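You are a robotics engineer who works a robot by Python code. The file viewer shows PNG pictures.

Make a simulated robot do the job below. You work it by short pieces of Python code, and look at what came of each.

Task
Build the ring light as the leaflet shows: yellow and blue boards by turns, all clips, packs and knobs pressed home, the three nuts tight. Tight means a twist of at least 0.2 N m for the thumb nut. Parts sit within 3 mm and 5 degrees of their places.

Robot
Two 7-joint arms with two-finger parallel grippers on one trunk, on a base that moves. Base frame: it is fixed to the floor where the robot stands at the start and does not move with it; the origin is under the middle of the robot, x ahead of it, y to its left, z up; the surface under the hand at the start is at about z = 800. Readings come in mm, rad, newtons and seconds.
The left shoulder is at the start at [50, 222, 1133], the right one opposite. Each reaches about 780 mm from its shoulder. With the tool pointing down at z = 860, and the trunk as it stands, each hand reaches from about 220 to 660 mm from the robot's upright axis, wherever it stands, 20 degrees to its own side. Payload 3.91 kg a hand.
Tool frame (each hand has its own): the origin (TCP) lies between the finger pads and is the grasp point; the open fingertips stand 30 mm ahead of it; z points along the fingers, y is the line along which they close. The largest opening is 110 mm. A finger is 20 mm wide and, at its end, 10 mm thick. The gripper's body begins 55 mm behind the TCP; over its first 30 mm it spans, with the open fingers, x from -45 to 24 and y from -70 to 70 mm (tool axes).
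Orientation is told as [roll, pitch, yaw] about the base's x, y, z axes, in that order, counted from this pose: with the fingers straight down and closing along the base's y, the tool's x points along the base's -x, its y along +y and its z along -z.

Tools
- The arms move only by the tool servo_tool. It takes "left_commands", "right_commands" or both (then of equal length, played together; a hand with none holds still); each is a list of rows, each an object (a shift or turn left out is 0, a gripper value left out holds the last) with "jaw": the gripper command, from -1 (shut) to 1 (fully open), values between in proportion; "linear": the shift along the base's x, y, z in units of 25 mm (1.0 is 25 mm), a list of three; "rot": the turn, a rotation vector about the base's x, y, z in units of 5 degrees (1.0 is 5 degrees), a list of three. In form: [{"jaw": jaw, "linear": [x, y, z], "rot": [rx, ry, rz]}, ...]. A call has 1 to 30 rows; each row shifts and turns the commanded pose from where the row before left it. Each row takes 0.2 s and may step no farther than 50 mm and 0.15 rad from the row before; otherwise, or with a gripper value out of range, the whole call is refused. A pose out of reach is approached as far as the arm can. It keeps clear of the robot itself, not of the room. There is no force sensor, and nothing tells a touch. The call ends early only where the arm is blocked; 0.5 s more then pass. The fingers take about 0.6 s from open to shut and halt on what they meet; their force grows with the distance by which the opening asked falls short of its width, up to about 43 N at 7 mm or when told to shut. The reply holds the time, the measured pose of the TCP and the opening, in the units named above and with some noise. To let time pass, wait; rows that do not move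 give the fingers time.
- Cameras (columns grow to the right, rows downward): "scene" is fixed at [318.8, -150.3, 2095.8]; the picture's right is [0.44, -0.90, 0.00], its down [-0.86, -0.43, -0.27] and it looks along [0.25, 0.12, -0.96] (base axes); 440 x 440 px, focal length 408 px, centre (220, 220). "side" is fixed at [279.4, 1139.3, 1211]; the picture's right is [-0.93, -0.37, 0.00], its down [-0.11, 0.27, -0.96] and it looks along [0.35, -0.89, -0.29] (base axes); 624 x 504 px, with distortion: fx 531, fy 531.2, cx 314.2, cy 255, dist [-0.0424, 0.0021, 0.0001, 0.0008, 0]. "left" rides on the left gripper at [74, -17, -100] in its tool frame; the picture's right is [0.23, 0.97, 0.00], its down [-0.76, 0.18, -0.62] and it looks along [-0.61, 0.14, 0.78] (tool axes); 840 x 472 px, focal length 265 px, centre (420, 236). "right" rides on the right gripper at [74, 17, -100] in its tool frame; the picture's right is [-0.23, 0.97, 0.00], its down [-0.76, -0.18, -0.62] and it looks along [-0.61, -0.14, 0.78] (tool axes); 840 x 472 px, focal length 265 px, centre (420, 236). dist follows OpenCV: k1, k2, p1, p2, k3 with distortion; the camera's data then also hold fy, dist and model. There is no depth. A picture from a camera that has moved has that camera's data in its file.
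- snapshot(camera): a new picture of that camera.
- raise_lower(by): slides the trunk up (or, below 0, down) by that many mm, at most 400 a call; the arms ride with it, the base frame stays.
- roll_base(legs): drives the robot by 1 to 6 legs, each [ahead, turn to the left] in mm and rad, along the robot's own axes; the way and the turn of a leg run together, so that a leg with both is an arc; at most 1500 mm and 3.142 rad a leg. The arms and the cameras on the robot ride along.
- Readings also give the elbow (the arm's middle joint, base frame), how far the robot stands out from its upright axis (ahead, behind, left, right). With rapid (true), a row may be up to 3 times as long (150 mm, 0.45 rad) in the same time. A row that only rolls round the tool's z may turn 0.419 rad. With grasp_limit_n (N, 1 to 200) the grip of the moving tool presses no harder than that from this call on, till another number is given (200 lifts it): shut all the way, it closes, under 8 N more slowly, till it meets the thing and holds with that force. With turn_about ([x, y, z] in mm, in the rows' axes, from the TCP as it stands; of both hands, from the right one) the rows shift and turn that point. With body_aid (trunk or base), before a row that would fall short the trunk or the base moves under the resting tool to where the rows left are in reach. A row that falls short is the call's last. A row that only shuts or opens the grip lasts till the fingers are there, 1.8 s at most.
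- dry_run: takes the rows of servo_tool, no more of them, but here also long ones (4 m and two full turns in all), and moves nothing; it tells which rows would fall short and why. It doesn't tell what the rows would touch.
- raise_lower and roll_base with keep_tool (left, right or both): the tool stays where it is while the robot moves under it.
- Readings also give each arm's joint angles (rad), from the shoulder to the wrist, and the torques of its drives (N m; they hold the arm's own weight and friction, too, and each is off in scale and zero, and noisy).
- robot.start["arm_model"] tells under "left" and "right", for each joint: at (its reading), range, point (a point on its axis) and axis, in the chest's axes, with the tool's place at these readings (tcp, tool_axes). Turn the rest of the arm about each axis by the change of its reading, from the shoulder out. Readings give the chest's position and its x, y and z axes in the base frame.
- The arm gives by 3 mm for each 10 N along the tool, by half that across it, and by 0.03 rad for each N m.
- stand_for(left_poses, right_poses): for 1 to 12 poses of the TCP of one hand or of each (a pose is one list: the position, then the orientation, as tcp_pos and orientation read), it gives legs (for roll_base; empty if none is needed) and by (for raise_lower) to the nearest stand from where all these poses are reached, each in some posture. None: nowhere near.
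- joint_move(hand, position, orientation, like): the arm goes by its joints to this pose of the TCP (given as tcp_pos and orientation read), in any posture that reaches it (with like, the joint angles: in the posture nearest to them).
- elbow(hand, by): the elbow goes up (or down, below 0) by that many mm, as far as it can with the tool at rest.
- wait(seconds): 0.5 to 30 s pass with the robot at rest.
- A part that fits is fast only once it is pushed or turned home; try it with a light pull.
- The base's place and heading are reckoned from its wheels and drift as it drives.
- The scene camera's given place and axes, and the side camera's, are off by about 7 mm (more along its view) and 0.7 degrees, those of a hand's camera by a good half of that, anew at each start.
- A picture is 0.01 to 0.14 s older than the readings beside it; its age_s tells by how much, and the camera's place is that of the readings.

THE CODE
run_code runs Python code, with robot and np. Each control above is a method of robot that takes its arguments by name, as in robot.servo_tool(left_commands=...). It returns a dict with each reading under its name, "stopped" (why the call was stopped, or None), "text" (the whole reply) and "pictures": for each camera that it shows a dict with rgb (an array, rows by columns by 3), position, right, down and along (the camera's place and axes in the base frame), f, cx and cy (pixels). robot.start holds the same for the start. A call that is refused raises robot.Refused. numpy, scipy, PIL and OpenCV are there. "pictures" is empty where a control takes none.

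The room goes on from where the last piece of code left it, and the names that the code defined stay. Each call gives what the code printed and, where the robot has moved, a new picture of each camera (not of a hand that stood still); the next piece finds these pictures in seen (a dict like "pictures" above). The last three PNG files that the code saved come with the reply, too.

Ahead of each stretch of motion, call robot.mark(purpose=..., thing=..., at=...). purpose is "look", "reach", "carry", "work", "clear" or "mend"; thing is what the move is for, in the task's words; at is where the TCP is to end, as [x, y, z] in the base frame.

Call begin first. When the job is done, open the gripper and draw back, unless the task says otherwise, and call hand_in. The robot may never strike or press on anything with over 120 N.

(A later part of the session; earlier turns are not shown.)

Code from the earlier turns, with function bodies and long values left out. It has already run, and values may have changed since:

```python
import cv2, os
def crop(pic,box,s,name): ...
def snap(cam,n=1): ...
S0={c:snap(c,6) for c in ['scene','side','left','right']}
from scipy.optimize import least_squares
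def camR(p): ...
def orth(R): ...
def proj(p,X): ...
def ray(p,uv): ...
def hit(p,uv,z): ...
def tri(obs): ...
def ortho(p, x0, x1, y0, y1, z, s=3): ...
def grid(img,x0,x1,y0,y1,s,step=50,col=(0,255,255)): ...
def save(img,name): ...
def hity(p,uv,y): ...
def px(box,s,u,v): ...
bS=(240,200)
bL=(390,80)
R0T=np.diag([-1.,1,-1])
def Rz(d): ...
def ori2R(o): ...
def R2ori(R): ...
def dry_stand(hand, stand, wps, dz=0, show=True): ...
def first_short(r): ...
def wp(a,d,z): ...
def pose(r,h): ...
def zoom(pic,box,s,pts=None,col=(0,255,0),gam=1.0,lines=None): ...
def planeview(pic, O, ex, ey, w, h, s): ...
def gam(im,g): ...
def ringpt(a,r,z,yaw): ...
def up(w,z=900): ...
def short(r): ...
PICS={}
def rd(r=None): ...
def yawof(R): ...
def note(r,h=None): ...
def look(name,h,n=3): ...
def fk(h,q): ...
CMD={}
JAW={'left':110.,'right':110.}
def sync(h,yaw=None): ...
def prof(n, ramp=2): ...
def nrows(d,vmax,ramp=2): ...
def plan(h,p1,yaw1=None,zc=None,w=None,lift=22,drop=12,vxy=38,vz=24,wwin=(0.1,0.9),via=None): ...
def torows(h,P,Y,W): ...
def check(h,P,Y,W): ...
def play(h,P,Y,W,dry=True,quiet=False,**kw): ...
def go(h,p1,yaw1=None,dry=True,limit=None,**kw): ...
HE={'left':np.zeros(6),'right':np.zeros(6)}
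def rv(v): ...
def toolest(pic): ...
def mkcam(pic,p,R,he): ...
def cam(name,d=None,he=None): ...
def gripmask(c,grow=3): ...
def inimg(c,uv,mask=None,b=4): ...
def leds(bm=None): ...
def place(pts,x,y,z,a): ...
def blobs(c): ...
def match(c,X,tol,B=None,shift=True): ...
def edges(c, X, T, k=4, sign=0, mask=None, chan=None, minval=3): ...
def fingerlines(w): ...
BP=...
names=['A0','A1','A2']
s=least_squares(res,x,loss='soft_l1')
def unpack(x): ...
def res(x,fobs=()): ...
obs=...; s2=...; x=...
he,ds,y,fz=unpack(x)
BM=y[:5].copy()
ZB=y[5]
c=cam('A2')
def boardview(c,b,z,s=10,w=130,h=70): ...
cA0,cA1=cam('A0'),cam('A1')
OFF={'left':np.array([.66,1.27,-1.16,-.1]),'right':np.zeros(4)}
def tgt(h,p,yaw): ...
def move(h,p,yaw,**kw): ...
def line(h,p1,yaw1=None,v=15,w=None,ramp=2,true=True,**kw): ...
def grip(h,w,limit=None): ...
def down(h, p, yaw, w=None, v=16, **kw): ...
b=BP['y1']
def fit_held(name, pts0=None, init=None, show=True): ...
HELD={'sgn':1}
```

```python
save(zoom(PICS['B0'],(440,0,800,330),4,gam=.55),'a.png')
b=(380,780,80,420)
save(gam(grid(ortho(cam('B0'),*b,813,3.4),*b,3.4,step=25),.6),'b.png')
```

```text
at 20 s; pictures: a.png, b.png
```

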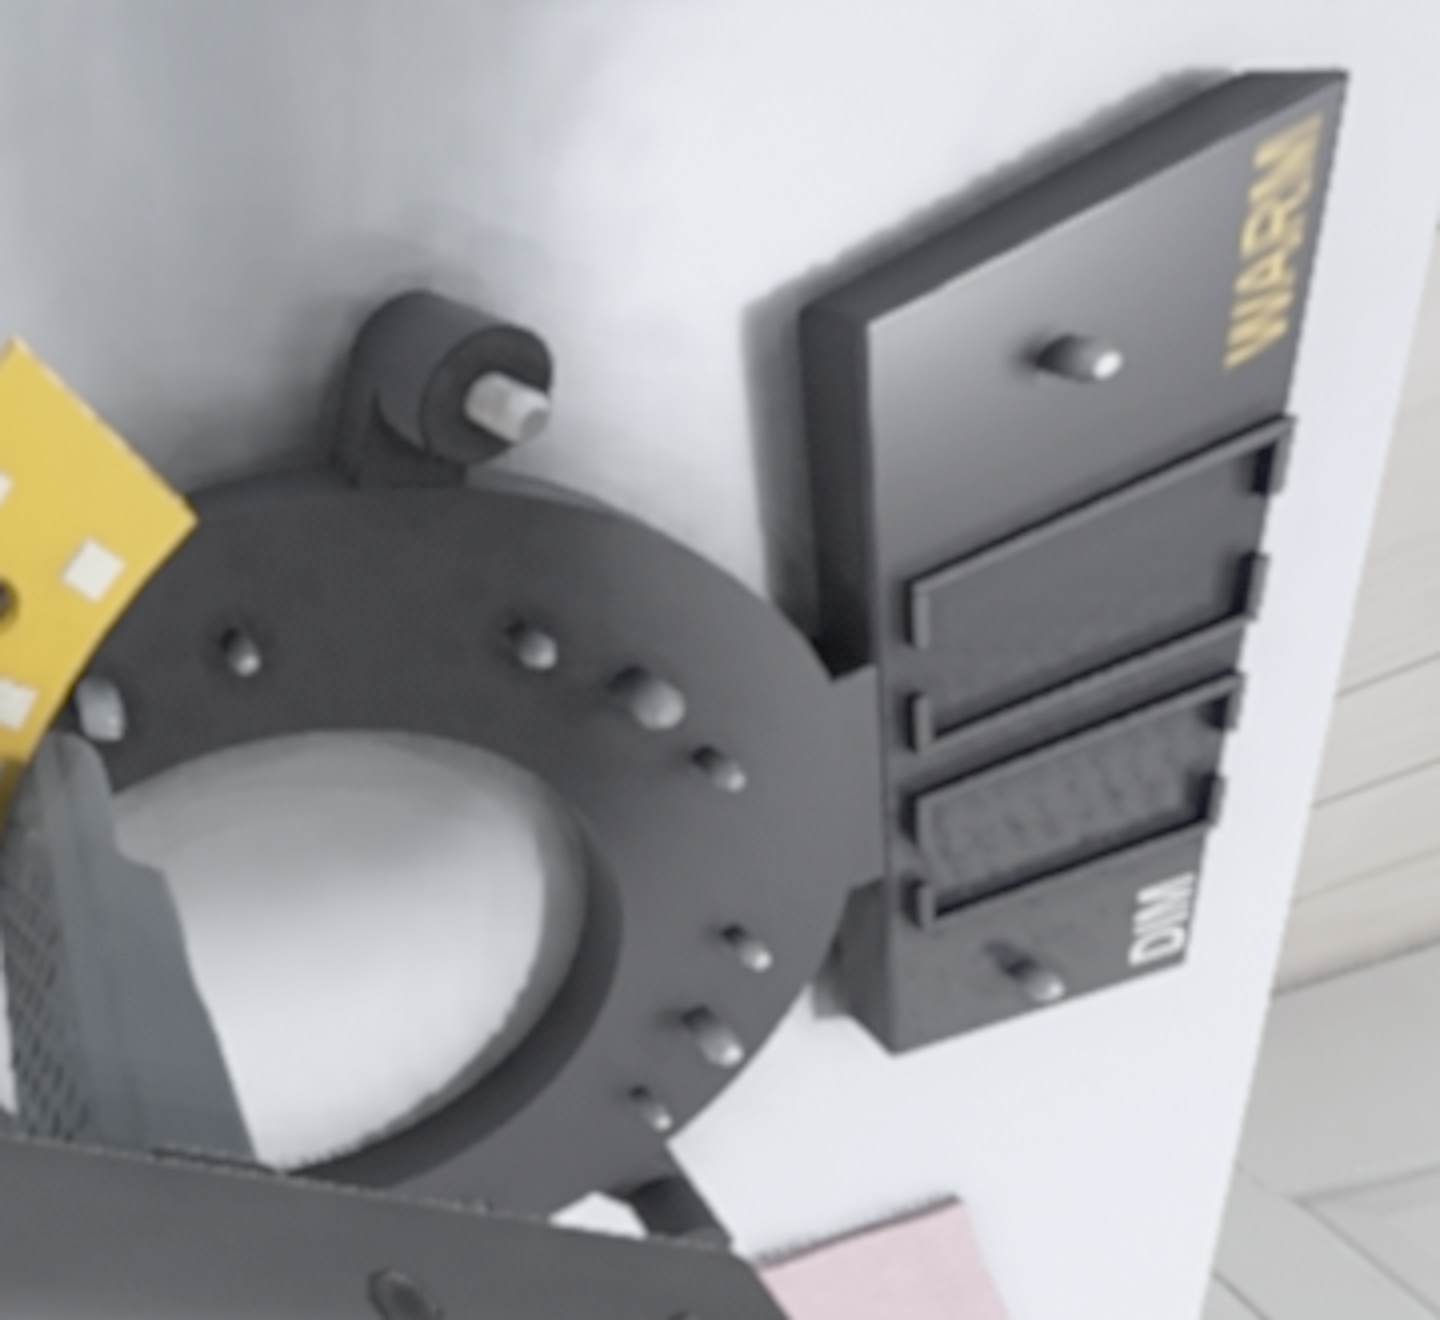

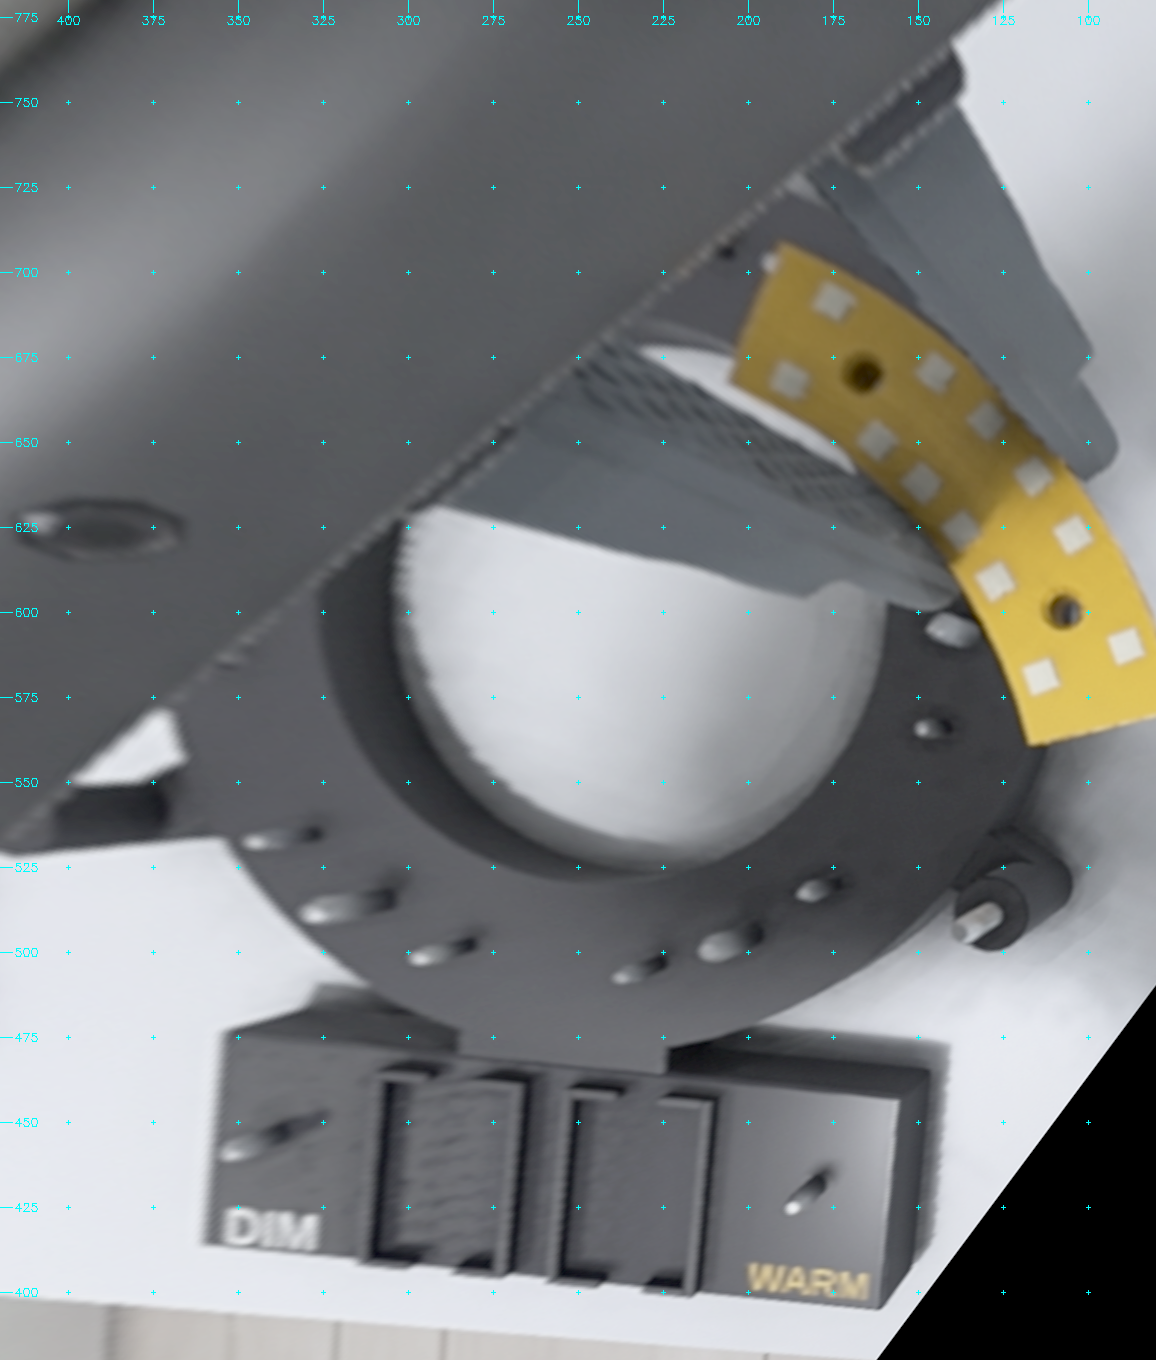

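```python
RM=dict(z=813.,rin=81.,rout=130.,rp=106.,hp=11.,hc=14.,rs=147.,zp=835.,zs=848.,px0=-135.,px1=-196.,pw=100.,pz=814.,kx=-163.,ky=78.,kz=825.)
RP=np.array([600.,243.,-4.3])
def pol(r,a,z): return np.array([r*np.cos(np.radians(a)),r*np.sin(np.radians(a)),z])
def feat(m,k):
    t=k[0]
    if t=='pin': return pol(m['rp'],k[1],m['z']+m['hp'])
    if t=='post': return pol(m['rp'],k[1],m['z']+m['hc'])
    if t=='stud': return pol(m['rs'],k[1],m['zs'])
    if t=='ptop': return pol(m['rs'],k[1],m['zp'])
    if t=='knob': return np.array([m['kx'],k[1]*m['ky'],m['kz']])
    if t=='pc': return np.array([m['px%d'%k[1]],k[2]*m['pw'],m['pz']])
    if t=='pb': return np.array([m['px%d'%k[1]],k[2]*m['pw'],m['zt']])
RM['zt']=800.
def W(X,rp=None):
    rp=RP if rp is None else rp; return np.asarray(X,float)@Rz(rp[2]).T+[rp[0],rp[1],0]
AIN=np.arange(0,360,3.); AOUT=np.array([a for a in np.arange(0,360,2.5) if min(abs((a-s+180)%360-180) for s in(0,120,240))>8 and abs(a-180)>17])
def curves(m):
    X=[];T=[];N=[]
    for r,A,sg in ((m['rin'],AIN,-1),(m['rout'],AOUT,1)):
        a=np.radians(A); X.append(np.stack([r*np.cos(a),r*np.sin(a),0*a+m['z']],1)); T.append(np.stack([-np.sin(a),np.cos(a),0*a],1)); N.append(sg*np.stack([np.cos(a),np.sin(a),0*a],1))
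    u=np.r_[np.linspace(-.97,-.62,10),np.linspace(.62,.97,10)]
    for k,sg in (('px0',1),('px1',-1)):
        X.append(np.stack([0*u+m[k],u*m['pw'],0*u+m['pz']],1)); T.append(np.tile([0,1.,0],(len(u),1))); N.append(np.tile([sg,0.,0],(len(u),1)))
    u=np.linspace(.06,.94,14)
    for sg in(-1,1):
        X.append(np.stack([m['px0']+u*(m['px1']-m['px0']),0*u+sg*m['pw'],0*u+m['pz']],1)); T.append(np.tile([1.,0,0],(len(u),1))); N.append(np.tile([0,sg,0.],(len(u),1)))
    return np.vstack(X),np.vstack(T),np.vstack(N)
def colormask(c,grow=4):
    a=c['rgb'].astype(int); m=((a.max(2)-a.min(2))>45).astype(np.uint8); m=cv2.morphologyEx(m,cv2.MORPH_OPEN,np.ones((3,3),np.uint8)); m=cv2.morphologyEx(m,cv2.MORPH_CLOSE,np.ones((13,13),np.uint8))
    return cv2.dilate(m,np.ones((2*grow+1,2*grow+1),np.uint8))>0
def ringobs(c,m,rp,k=4,extra=None):
    X,T,N=curves(m); Xw=W(X,rp); Tw=T@Rz(rp[2]).T; Nw=N@Rz(rp[2]).T
    mask=(gripmask(c,4) if 'w' in c else False)|colormask(c)
    if extra is not None: mask=mask|extra
    v=c['position']-Xw; v/=np.linalg.norm(v,axis=1)[:,None]; sil=(v*Nw).sum(1)<-.03
    i,uv,n=edges(c,Xw,Tw,k,mask=mask,minval=8); keep=sil[i]
    return i[keep],uv[keep],n[keep]
def z4(u,v): return (440+u/4,v/4)
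PO={'B0':[(('pin',-105),z4(247,661)),(('pin',-135),z4(541,655)),(('post',-150),z4(664,710)),(('pin',-165),z4(734,779)),(('pin',165),z4(759,958)),(('post',150),z4(730,1053)),(('pin',135),z4(661,1120)),
   (('stud',-120),z4(530,420)),(('ptop',-120),z4(487,394)),(('knob',-1),z4(1107,364)),(('knob',1),z4(1052,990)),(('pc',0,-1),z4(868,322)),(('pc',1,-1),z4(1349,73)),(('pc',0,1),z4(895,1053)),(('pc',1,1),z4(1186,964)),(('pb',0,-1),z4(800,312)),(('pb',1,-1),z4(1238,72))],
 'start_left':[(k,px(bL,5,u,v)) for k,u,v in [(('pin',-165),514,505),(('post',-150),428,516),(('pin',165),661,551),(('post',150),712,597),(('pin',-105),222,633),(('post',-90),187,693),(('pin',-75),174,749),(('post',-30),239,904),(('pin',-15),288,927),(('pin',15),407,957),(('post',30),474,957),(('pin',45),537,937),(('knob',-1),450,284),(('knob',1),897,431),(('stud',-120),198,528),(('stud',120),890,722),(('pc',0,1),884,505),(('pc',1,1),1009,338)]],
 'side':[(k,px(bS,5,u,v)) for k,u,v in [(('stud',-120),751,390),(('stud',0),126,403),(('stud',120),504,620),(('ptop',-120),750,424),(('ptop',0),127,436),(('ptop',120),503,666),(('knob',-1),927,523),(('knob',1),804,679),(('post',-30),309,427),(('post',-90),563,422),(('post',30),181,510),(('post',90),334,610),(('post',150),635,599),(('post',-150),730,498),(('pin',-15),255,449),(('pin',-45),368,425),(('pin',-75),498,423),(('pin',-105),620,443),(('pin',15),191,494),(('pin',45),190,549),(('pin',75),268,598),(('pin',105),408,628),(('pin',135),566,622),(('pin',165),685,585),(('pb',1,1),888,797),(('pb',0,1),705,759),(('pc',1,-1),1030,542),(('pc',0,-1),873,517)]]}
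def fixcam(c,d):
    c=dict(c); R=rv(d[3:])@orth(camR(c)); c['position']=c['position']+d[:3]; c['right'],c['down'],c['along']=R.T; return c
def anycam(n,d): return fixcam(S0['side'],d) if n=='side' else cam(n,d)
SIG={'side':[8,8,8,15,15,15],'start_left':[5,5,.5,1.5,1.5,10]}
def ringBA(views,free,its=2,verbose=True):
    global RP
    keys=list(free); x=np.r_[RP,[RM[k] for k in keys],np.concatenate([PICS.setdefault(n,{}).get('d',np.zeros(6)) for n in views])]
    def un(x): m=dict(RM); m.update(zip(keys,x[3:3+len(keys)])); return x[:3],m,{n:x[3+len(keys)+6*i:9+len(keys)+6*i] for i,n in enumerate(views)}
    def f(x,EO):
        rp,m,ds=un(x); r=[]; X=W(curves(m)[0],rp)
        for n in views:
            c=anycam(n,ds[n])
            if n in PO: r.append(((proj(c,W([feat(m,k) for k,_ in PO[n]],rp))-np.array([u for _,u in PO[n]]))/.5).ravel())
            if n in EO: i,uv,nn=EO[n]; r.append(((proj(c,X[i])-uv)*nn).sum(1)/.5)
            r.append(ds[n]/SIG.get(n,[.5,.5,.5,1.5,1.5,1.5]))
        r.append([(m['rp']-BM[0])/.5]); return np.concatenate(r)
    EO={}
    for it in range(its+1):
        s=least_squares(f,x,loss='cauchy' if it else 'soft_l1',args=(EO,)); x=s.x; rp,m,ds=un(x)
        if it<its: EO={n:ringobs(anycam(n,ds[n]),m,rp,3 if it==0 else 2) for n in views}
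    RP=rp.copy(); RM.update(m)
    for n in views: PICS[n]['d']=ds[n].copy()
    if verbose: print('RP',RP,{k:round(v,2) for k,v in RM.items()},ds,'rms',np.sqrt(np.mean(s.fun**2)),{n:len(e[0]) for n,e in EO.items()},'sd',np.sqrt(np.diag(np.linalg.inv(s.jac.T@s.jac)))[:5])
    return EO
EO=ringBA(['B0','start_left','side'],list(RM))
def circ(c0,r,n=40): a=np.linspace(0,2*np.pi,n); return np.array(c0)+np.stack([r*np.cos(a),r*np.sin(a),0*a],1)
def drawring(c,box,s,g=.55,extra=()):
    m=RM; L=[proj(c,W(circ([0,0,m['z']],r,120))) for r in (m['rin'],m['rout'])]
    L.append(proj(c,W([feat(m,('pc',i,j)) for i,j in [(0,1),(0,-1),(1,-1),(1,1),(0,1)]])))
    P=[feat(m,('pin',a)) for a in range(15,360,30) if a%60!=30]+[feat(m,('post',a)) for a in range(30,360,60)]+[feat(m,('stud',a)) for a in (0,120,240)]+[feat(m,('knob',a)) for a in(-1,1)]
    for p in P: L.append(proj(c,W([p,[p[0],p[1],m['z'] if p[2]<840 else m['zp']]])))
    for e in extra: L.append(proj(c,e))
    return zoom(c,box,s,gam=g,lines=L)
save(drawring(cam('B0'),(440,0,800,330),4),'a.png')
save(drawring(anycam('side',PICS['side']['d']),(250,265,460,370),7),'b.png')
```

```text
RP [602.6  239.65  -5.3 ] {'z': np.float64(816.75), 'rin': np.float64(82.01), 'rout': np.float64(129.87), 'rp': np.float64(106.31), 'hp': np.float64(11.42), 'hc': np.float64(14.52), 'rs': np.float64(148.43), 'zp': np.float64(835.06), 'zs': np.float64(850.18), 'px0': np.float64(-135.03), 'px1': np.float64(-196.79), 'pw': np.float64(98.78), 'pz': np.float64(816.42), 'kx': np.float64(-162.22), 'ky': np.float64(77.9), 'kz': np.float64(826.08), 'zt': np.float64(800.33)} {'B0': array([-0.02,  0.03, -0.2 ,  3.09, -0.18,  0.23]), 'start_left': array([  1.18,  -7.09,   0.2 ,  -0.34,  -1.09, -19.68]), 'side': array([ 16.23,  -0.86,  -1.11,  -3.92,  -0.15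, -12.03])} rms 0.7778227604164182 {'B0': 74, 'start_left': 127, 'side': 140} sd [0.61 1.09 0.11 1.44 0.38]
at 20 s; pictures: a.png, b.png
```

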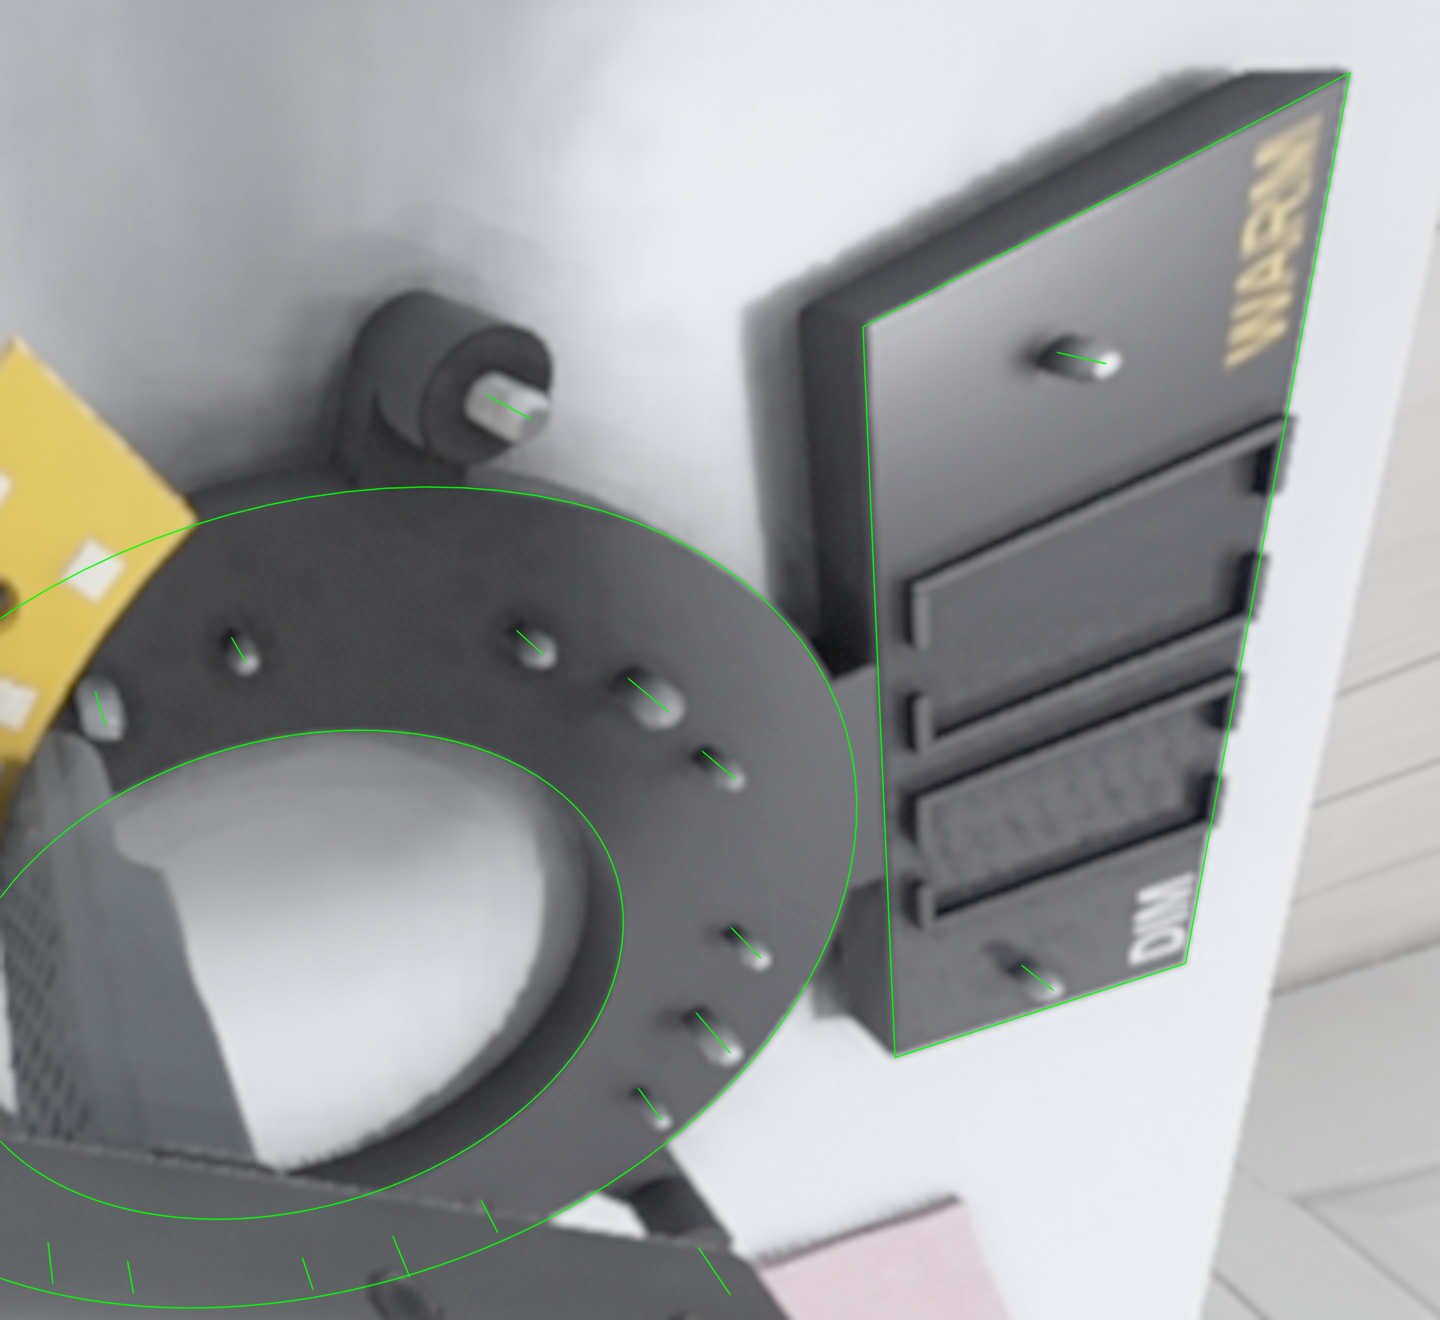

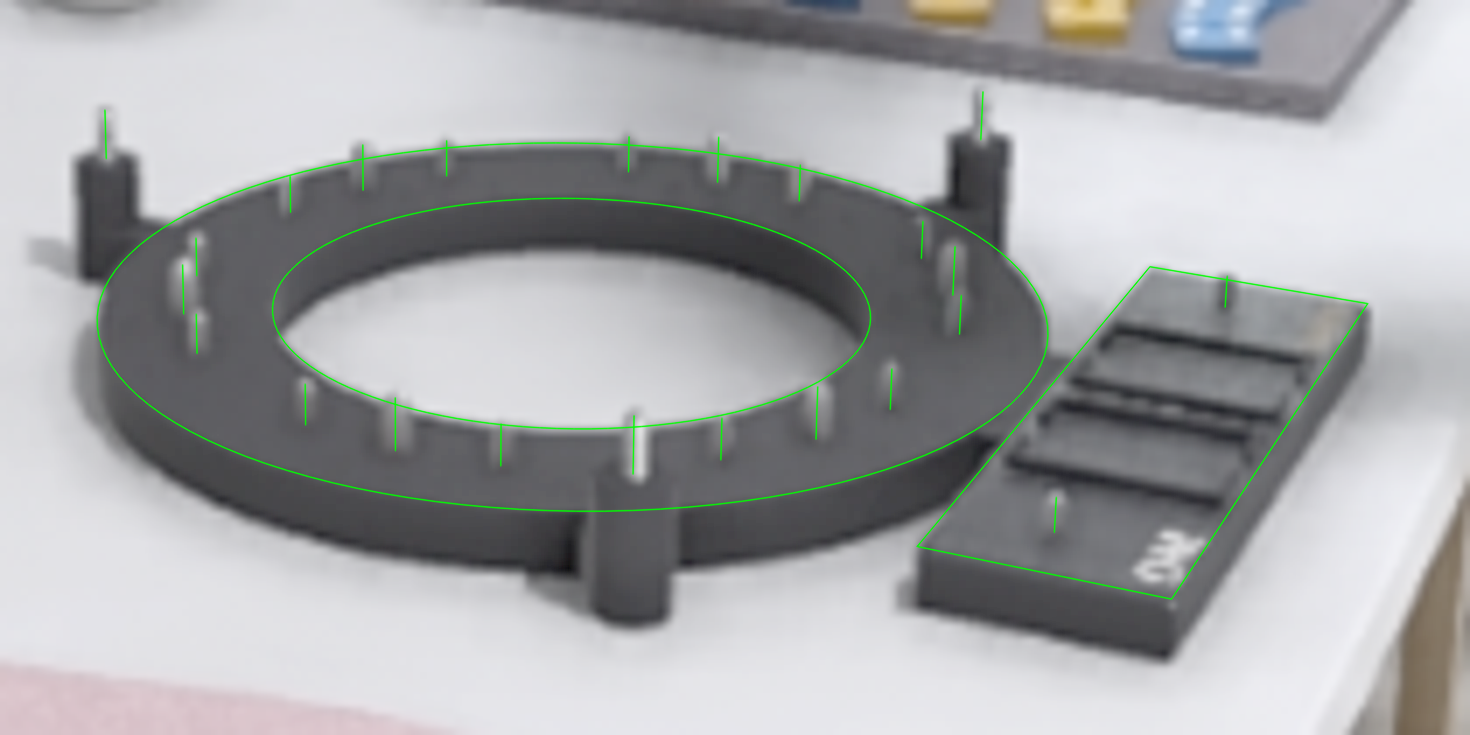

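```python
# redo the board/mount fit with the pin radius known and the close views added
names=['A0','A1','A2','A3']
def res(x,fobs=()):
    he,ds,y,fz=unpack(x); bm=y[:5]; zb=y[5]; bp={k:y[6+3*i:9+3*i] for i,k in enumerate(BP)}; r=[]; cs={n:cam(n,ds[n],he) for n in names}
    for n,k,i,uv in obs:
        if len(i): r.append(((proj(cs[n],place(leds(bm)[i],bp[k][0],bp[k][1],zb,bp[k][2]))-uv)/.25).ravel())
    for n,X,uv,nn in fobs:
        c=cs[n]; X=X+np.sign(X)*[fz[1],fz[0],0]; r.append(((proj(c,c['tcp']+X@c['R'].T)-uv)*nn).sum(1)/.8)
    for n in names: r.append(ds[n]/[.5,.5,.5,1.5,1.5,1.5])
    r.append(he/[3,3,3,6,6,6]); r.append(fz/[.5,.3]); r.append([(bm[0]-106)/.2]); return np.concatenate(r)
x=np.r_[HE['left'],np.concatenate([PICS[n].get('d',np.zeros(6)) for n in names]),BM,ZB,np.ravel(list(BP.values())),fz]
for it in range(3):
    he,ds,y,fz=unpack(x); obs=[];fobs=[]
    for n in names:
        c=cam(n,ds[n],he); B=blobs(c)
        for j,k in enumerate(BP):
            v=y[6+3*j:9+3*j]; i,uv=match(c,place(leds(y[:5]),v[0],v[1],y[5],v[2]),3.5 if (it==0 and n=='A3') else 1.2,B,False); obs.append((n,k,i,uv))
        if n!='A3':
            X,T=fingerlines(c['w']); i,uv,nn=edges(c,c['tcp']+X@c['R'].T,T@c['R'].T,2); fobs.append((n,X[i],uv,nn))
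    s2=least_squares(res,x,loss='soft_l1',args=(fobs,)); x=s2.x
he,ds,y,fz=unpack(x); print('he',he,'rms',np.sqrt(np.mean(s2.fun**2)),sum(len(o[2]) for o in obs),ds,y,fz)
HE['left']=he.copy(); BM=y[:5].copy(); ZB=y[5]
for n in names: PICS[n]['d']=ds[n].copy()
for j,k in enumerate(BP): BP[k]=y[6+3*j:9+3*j].copy()
print('A3 tcp',cam('A3')['tcp'])
EO=ringBA(['B0','start_left','side'],list(RM),its=1)
fit_held('B0')
def board_goal(a,zled):
    # TCP position and yaw that put the held board over place a with its LEDs at height zled
    ang=RP[2]+a; M=HELD['R']; e=R0T@M[:,0]; yaw=ang-np.degrees(np.arctan2(e[1],e[0]))
    yaw+=360*np.round((HELD['yaw']-yaw)/360)
    return W(pol(RM['rp'],a,zled))-Rz(yaw)@R0T@HELD['x'][:3],yaw
HELD['yaw']=25
p,y=board_goal(-60,846); print(p,y)
move('left',p,y,zc=915,lift=0,drop=8)
look('B1','left',3); fit_held('B1')
save(drawring(cam('B1'),(300,0,840,330),2.8),'a.png')
```

```text
he [-3.37  1.18  0.73 -3.47  0.13 -2.31] rms 0.5320857763052949 247 {'A0': array([ 0.16,  0.2 , -0.43,  0.01,  0.23, -0.49]), 'A1': array([-0.01, -0.8 ,  0.42, -1.22, -0.03, -0.87]), 'A2': array([-0.13,  0.33,  0.89,  0.27, -0.34,  0.54]), 'A3': array([-0.01, -0.04, -0.83,  0.34,  0.36,  0.53])} [ 106.07    8.05    3.21    9.55   20.6   812.43  482.3  -107.75   -4.35  528.49 -116.22   -4.44  576.26 -115.7    -4.38  623.58 -118.67   -4.45  672.93
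 -126.32   -4.48  717.85 -126.01   -4.42] [ 0.66 -0.41]
A3 tcp [ 530.09 -116.55  835.34]
RP [602.57 239.28  -5.29] {'z': np.float64(817.29), 'rin': np.float64(81.85), 'rout': np.float64(129.6), 'rp': np.float64(106.04), 'hp': np.float64(11.38), 'hc': np.float64(14.49), 'rs': np.float64(148.11), 'zp': np.float64(835.59), 'zs': np.float64(850.66), 'px0': np.float64(-134.74), 'px1': np.float64(-196.28), 'pw': np.float64(98.52), 'pz': np.float64(817.03), 'kx': np.float64(-161.84), 'ky': np.float64(77.71), 'kz': np.float64(826.61), 'zt': np.float64(800.84)} {'B0': array([-0.03,  0.03, -0.11,  3.43, -0.12,  0.21]), 'start_left': array([  1.73,  -7.23,   0.11,  -0.53,  -1.13, -19.24]), 'side': array([ 16.52,  -3.02,  -1.47,  -4.14,   0.04, -11.66])} rms 1.120801000276959 {'B0': 74, 'start_left': 129, 'side': 140} sd [0.61 0.98 0.12 1.25 0.32]
B0 held [ -0.88  -0.21  23.7    4.85 -14.07  -1.94] n 12 rms px 0.3215401116195372 sd [0.17 0.06 0.35 7.64 5.37 1.6 ]
[646.01 142.77 869.7 ] 24.60110860780314
left t=20.6 n=3 cmd [645.35 141.5  870.86] 24.7 err [-0.25  1.4  -0.86] mrad [ 0. -1. -3.] w 26.7 q [ 1.67  2.04 -1.86  1.81 -1.66  1.39 -2.09] elb z 1114.5
B1 cam rel [  73.77  -19.06 -100.77] rot dev mrad [ 2.18  2.66 -1.95]
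B1 held [ -0.92  -0.2   23.93   3.84 -19.08  -4.55] n 12 rms px 0.2343565216305799 sd [0.18 0.06 0.38 9.22 6.79 1.56]
at 21 s; pictures: scene, left, side, a.png
```

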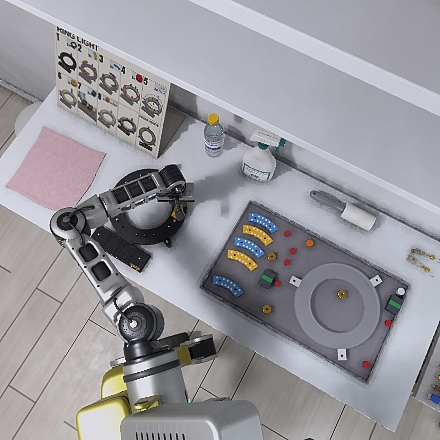

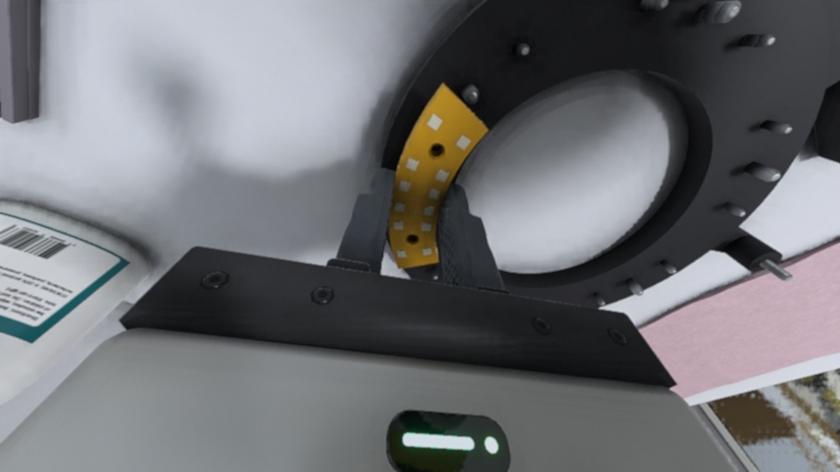

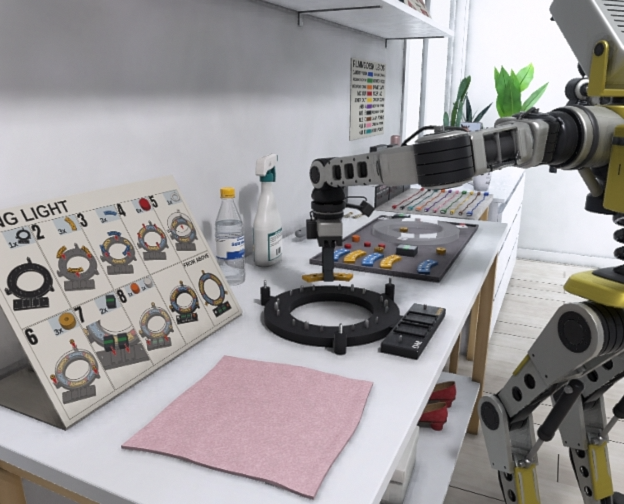

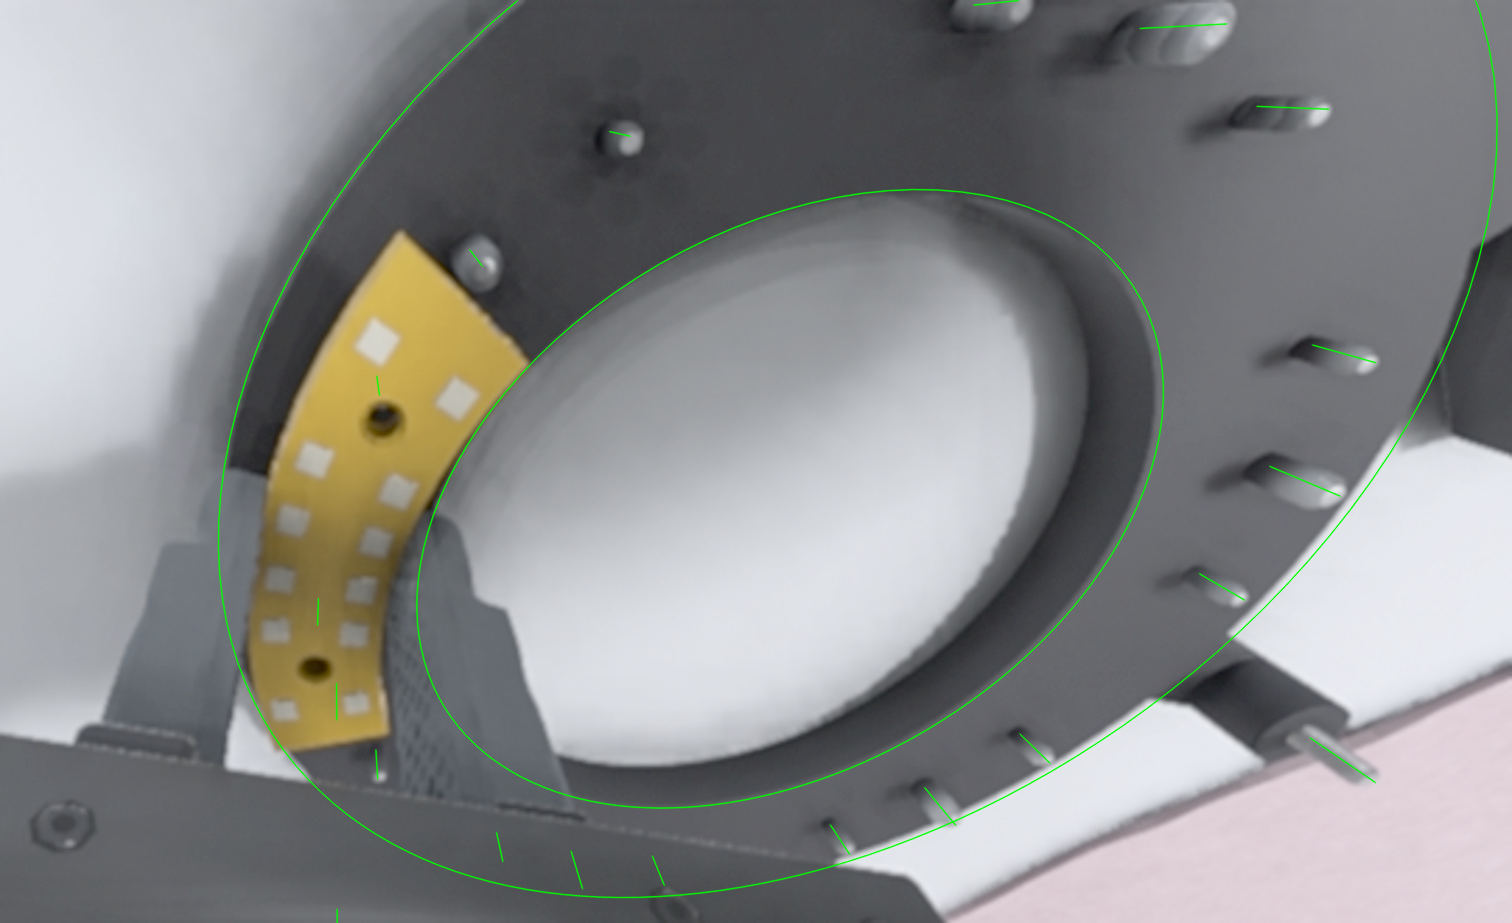

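```python
def z28(u,v): return (300+u/2.8,v/2.8)
PO['B1']=[(k,z28(u,v)) for k,u,v in [(('pin',-105),629,139),(('post',-90),487,266),(('post',-150),1222,24),(('pin',-165),1319,112),(('pin',165),1367,361),(('post',150),1336,492),(('pin',135),1240,598),(('pin',105),1047,756),(('post',90),953,818),(('pin',75),849,851),(('pin',-15),379,777),(('stud',120),1372,775)]]
EO=ringBA(['B0','B1','start_left','side'],list(RM),its=2)
def hull(c,circs):
    q=np.vstack([proj(c,x) for x in circs]).astype(np.float32); h=cv2.convexHull(q)[:,0]; return np.vstack([h,h[:1]])
def pinshape(k):
    m=RM; t=k[0]; p=W(feat(m,k)); 
    r,z0,tip,rt={'pin':(2.5,m['z'],2.5,1.2),'post':(4,m['z'],3.5,2),'stud':(3,m['zp'],1,2.3),'knob':(3,m['pz'],2,1.8)}[t]
    return [circ([p[0],p[1],z0],r),circ([p[0],p[1],p[2]-tip],r),circ(p,rt)]
ALLP=[('pin',a) for a in range(-165,180,30) if a%60!=30]+[('post',a) for a in range(-150,180,60)]+[('stud',a) for a in (0,120,-120)]+[('knob',a) for a in(-1,1)]
def pinmosaic(c,keys=ALLP,R=22,s=7,ncol=5,g=.55):
    mask=gripmask(c,0); ims=[]
    for k in keys:
        sh=pinshape(k); h=hull(c,sh); u=h.mean(0)
        if not inimg(c,u[None],mask,3)[0] or (W(feat(RM,k))-c['position'])@c['along']<20: continue
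        im=zoom(c,(u[0]-R,u[1]-R,int(u[0]-R)+2*R,int(u[1]-R)+2*R),s,gam=g,lines=[h,proj(c,sh[-1])]); im=cv2.resize(im,(2*R*s,2*R*s)); cv2.putText(im,str(k),(3,14),0,.5,(255,255,0),1); ims.append(im)
    while len(ims)%ncol: ims.append(np.zeros_like(ims[0]))
    return np.vstack([np.hstack(ims[i:i+ncol]) for i in range(0,len(ims),ncol)])
save(pinmosaic(cam('B1')),'a.png')
c=cam('B1'); print(c['tcp'],yawof(c['R']),board_goal(-60,846))
```

```text
RP [602.43 240.12  -5.29] {'z': np.float64(780.75), 'rin': np.float64(80.98), 'rout': np.float64(131.3), 'rp': np.float64(106.26), 'hp': np.float64(46.58), 'hc': np.float64(50.17), 'rs': np.float64(148.6), 'zp': np.float64(834.47), 'zs': np.float64(849.46), 'px0': np.float64(-135.07), 'px1': np.float64(-197.05), 'pw': np.float64(98.93), 'pz': np.float64(816.11), 'kx': np.float64(-162.35), 'ky': np.float64(78.1), 'kz': np.float64(825.68), 'zt': np.float64(799.4)} {'B0': array([-0.07, -0.  , -0.07,  3.02,  0.24,  0.52]), 'B1': array([ 0.04,  0.02,  0.17, -0.82,  3.52, -0.19]), 'start_left': array([  1.28,  -6.68,  -0.07,  -0.23,   0.3 , -20.62]), 'side': array([ 16.28,   2.98, -11.69, -13.91,  -3.61, -13.5 ])} rms 1.2833894021247036 {'B0': 46, 'B1': 13, 'start_left': 53, 'side': 73} sd [0.44 0.7  0.09 1.11 0.59]
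[645.52 142.17 870.43] 24.56723107516849 (array([645.93, 143.39, 869.93]), np.float64(24.447117157045028))
at 21 s; pictures: a.png
```

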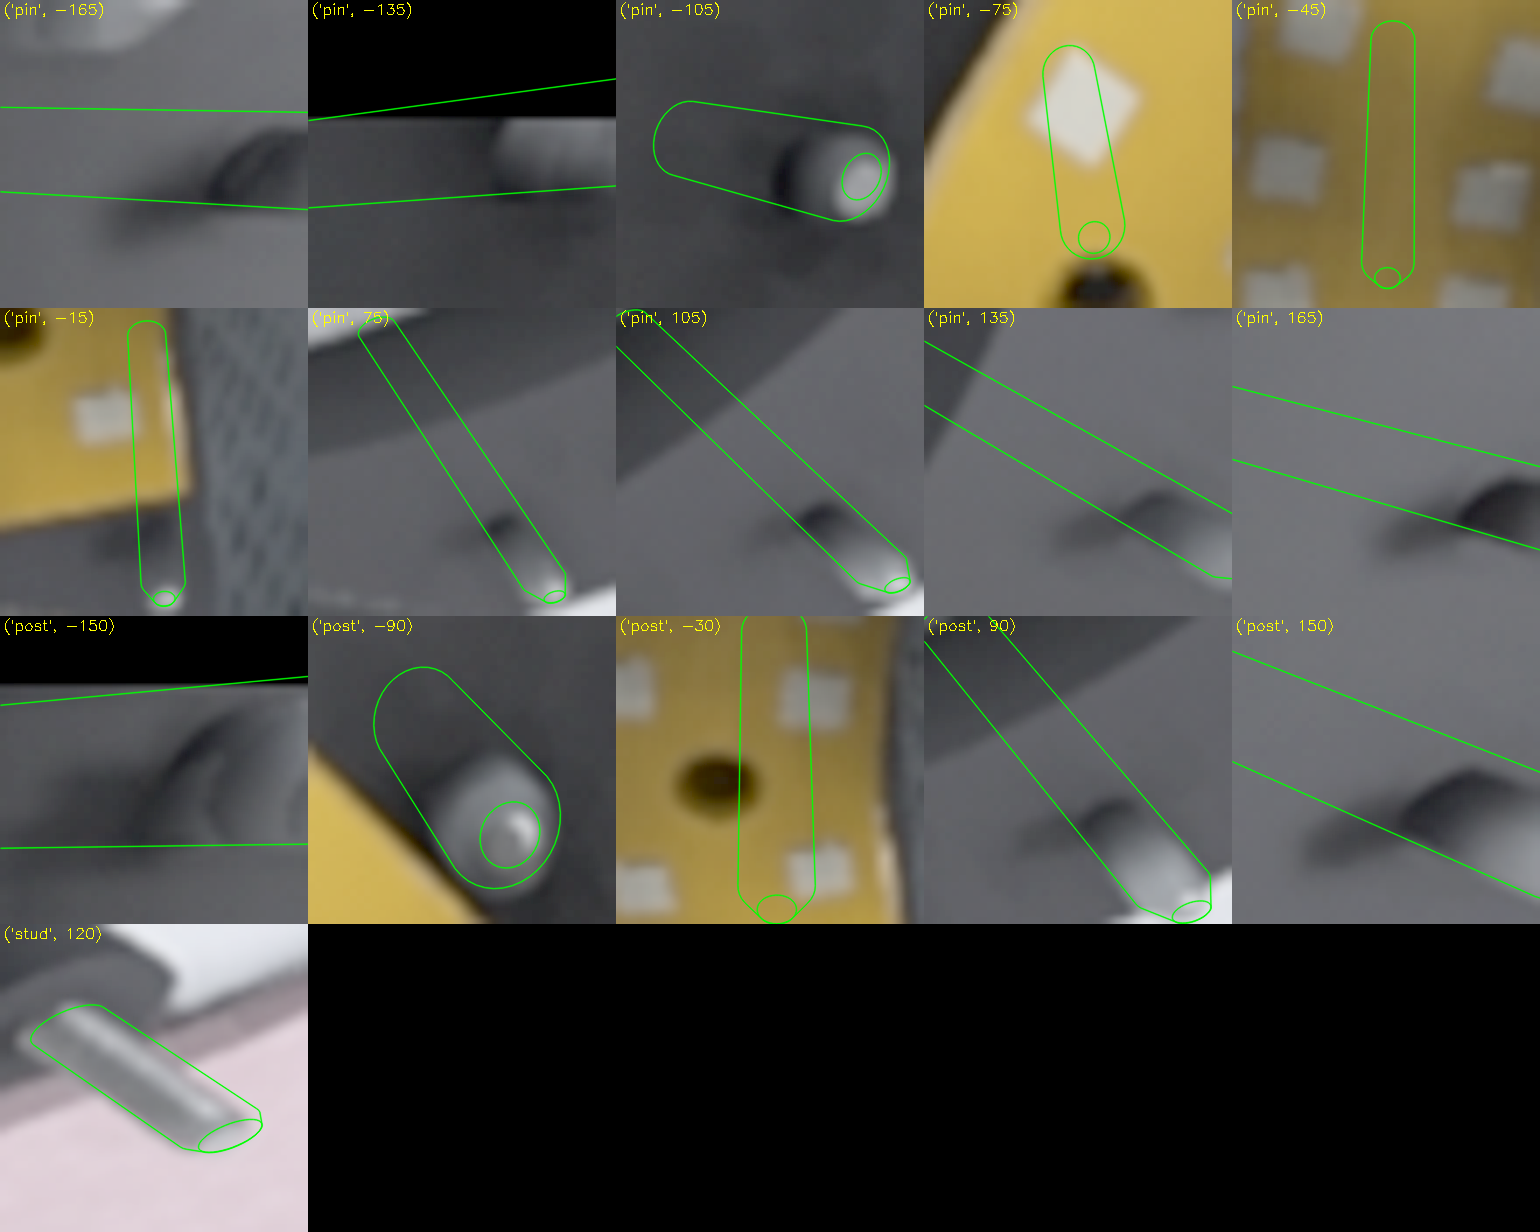

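```python
RM.update(z=816.3,rin=82.,rout=130.,hp=11.4,hc=14.5)
PICS['side']['d']=np.array([16.5,-3,-1.5,-4.1,0,-11.7])
def ringBA(views,free,its=2,verbose=True,prior=None,fixpose=False):
    global RP
    keys=list(free); x=np.r_[RP,[RM[k] for k in keys],np.concatenate([PICS.setdefault(n,{}).get('d',np.zeros(6)) for n in views])]; x0=x.copy()
    def un(x): m=dict(RM); m.update(zip(keys,x[3:3+len(keys)])); return x[:3],m,{n:x[3+len(keys)+6*i:9+len(keys)+6*i] for i,n in enumerate(views)}
    def f(x,EO):
        rp,m,ds=un(x); r=[]; X=W(curves(m)[0],rp)
        for n in views:
            c=anycam(n,ds[n])
            if n in PO: r.append(((proj(c,W([feat(m,k) for k,_ in PO[n]],rp))-np.array([u for _,u in PO[n]]))/.5).ravel())
            if n in EO: i,uv,nn=EO[n]; r.append(((proj(c,X[i])-uv)*nn).sum(1)/.6)
            r.append(np.repeat(ds[n]/SIG.get(n,[.5,.5,.5,1.5,1.5,1.5]),9)/3)
        r.append([(m['rp']-106)/.2]); r.append((x-x0)[3:3+len(keys)]/2); r.append((x-x0)[:3]/([.02,.02,.005] if fixpose else [20,20,5])); return np.concatenate(r)
    EO={}
    for it in range(its+1):
        s=least_squares(f,x,loss='cauchy' if it else 'soft_l1',args=(EO,)); x=s.x; rp,m,ds=un(x)
        if it<its: EO={n:ringobs(anycam(n,ds[n]),m,rp,4 if it==0 else 2) for n in views}
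    RP=rp.copy(); RM.update(m)
    for n in views: PICS[n]['d']=ds[n].copy()
    if verbose: print('RP',RP,{k:round(float(RM[k]),2) for k in keys},ds,'rms',np.sqrt(np.mean(s.fun**2)),{n:len(e[0]) for n,e in EO.items()})
    return EO
EO=ringBA(['B0','B1','start_left','side'],list(RM),its=2)
save(pinmosaic(cam('B1')),'a.png')
save(drawring(cam('B1'),(360,0,840,330),3),'b.png')
c=cam('B1'); print(c['tcp'],yawof(c['R']),board_goal(-60,846))
```

```text
RP [602.4  239.96  -5.26] {'z': 815.88, 'rin': 81.71, 'rout': 129.94, 'rp': 106.14, 'hp': 11.58, 'hc': 15.1, 'rs': 148.39, 'zp': 834.28, 'zs': 849.73, 'px0': -134.96, 'px1': -196.86, 'pw': 98.83, 'pz': 815.73, 'kx': -162.18, 'ky': 77.91, 'kz': 825.5, 'zt': 799.75} {'B0': array([ 0.06,  0.21, -0.18,  1.61, -0.59,  1.29]), 'B1': array([-0.11, -0.14,  0.28,  1.18,  0.96, -0.53]), 'start_left': array([  1.56,  -6.94,  -0.05,  -0.88,  -0.18, -18.13]), 'side': array([ 15.15,  -1.4 ,  -1.62,  -3.58,   0.06, -10.84])} rms 0.598448556742403 {'B0': 74, 'B1': 34, 'start_left': 127, 'side': 140}
[645.36 142.01 870.54] 24.54768603742229 (array([645.9 , 143.36, 869.93]), np.float64(24.483139012297258))
at 21 s; pictures: a.png, b.png
```

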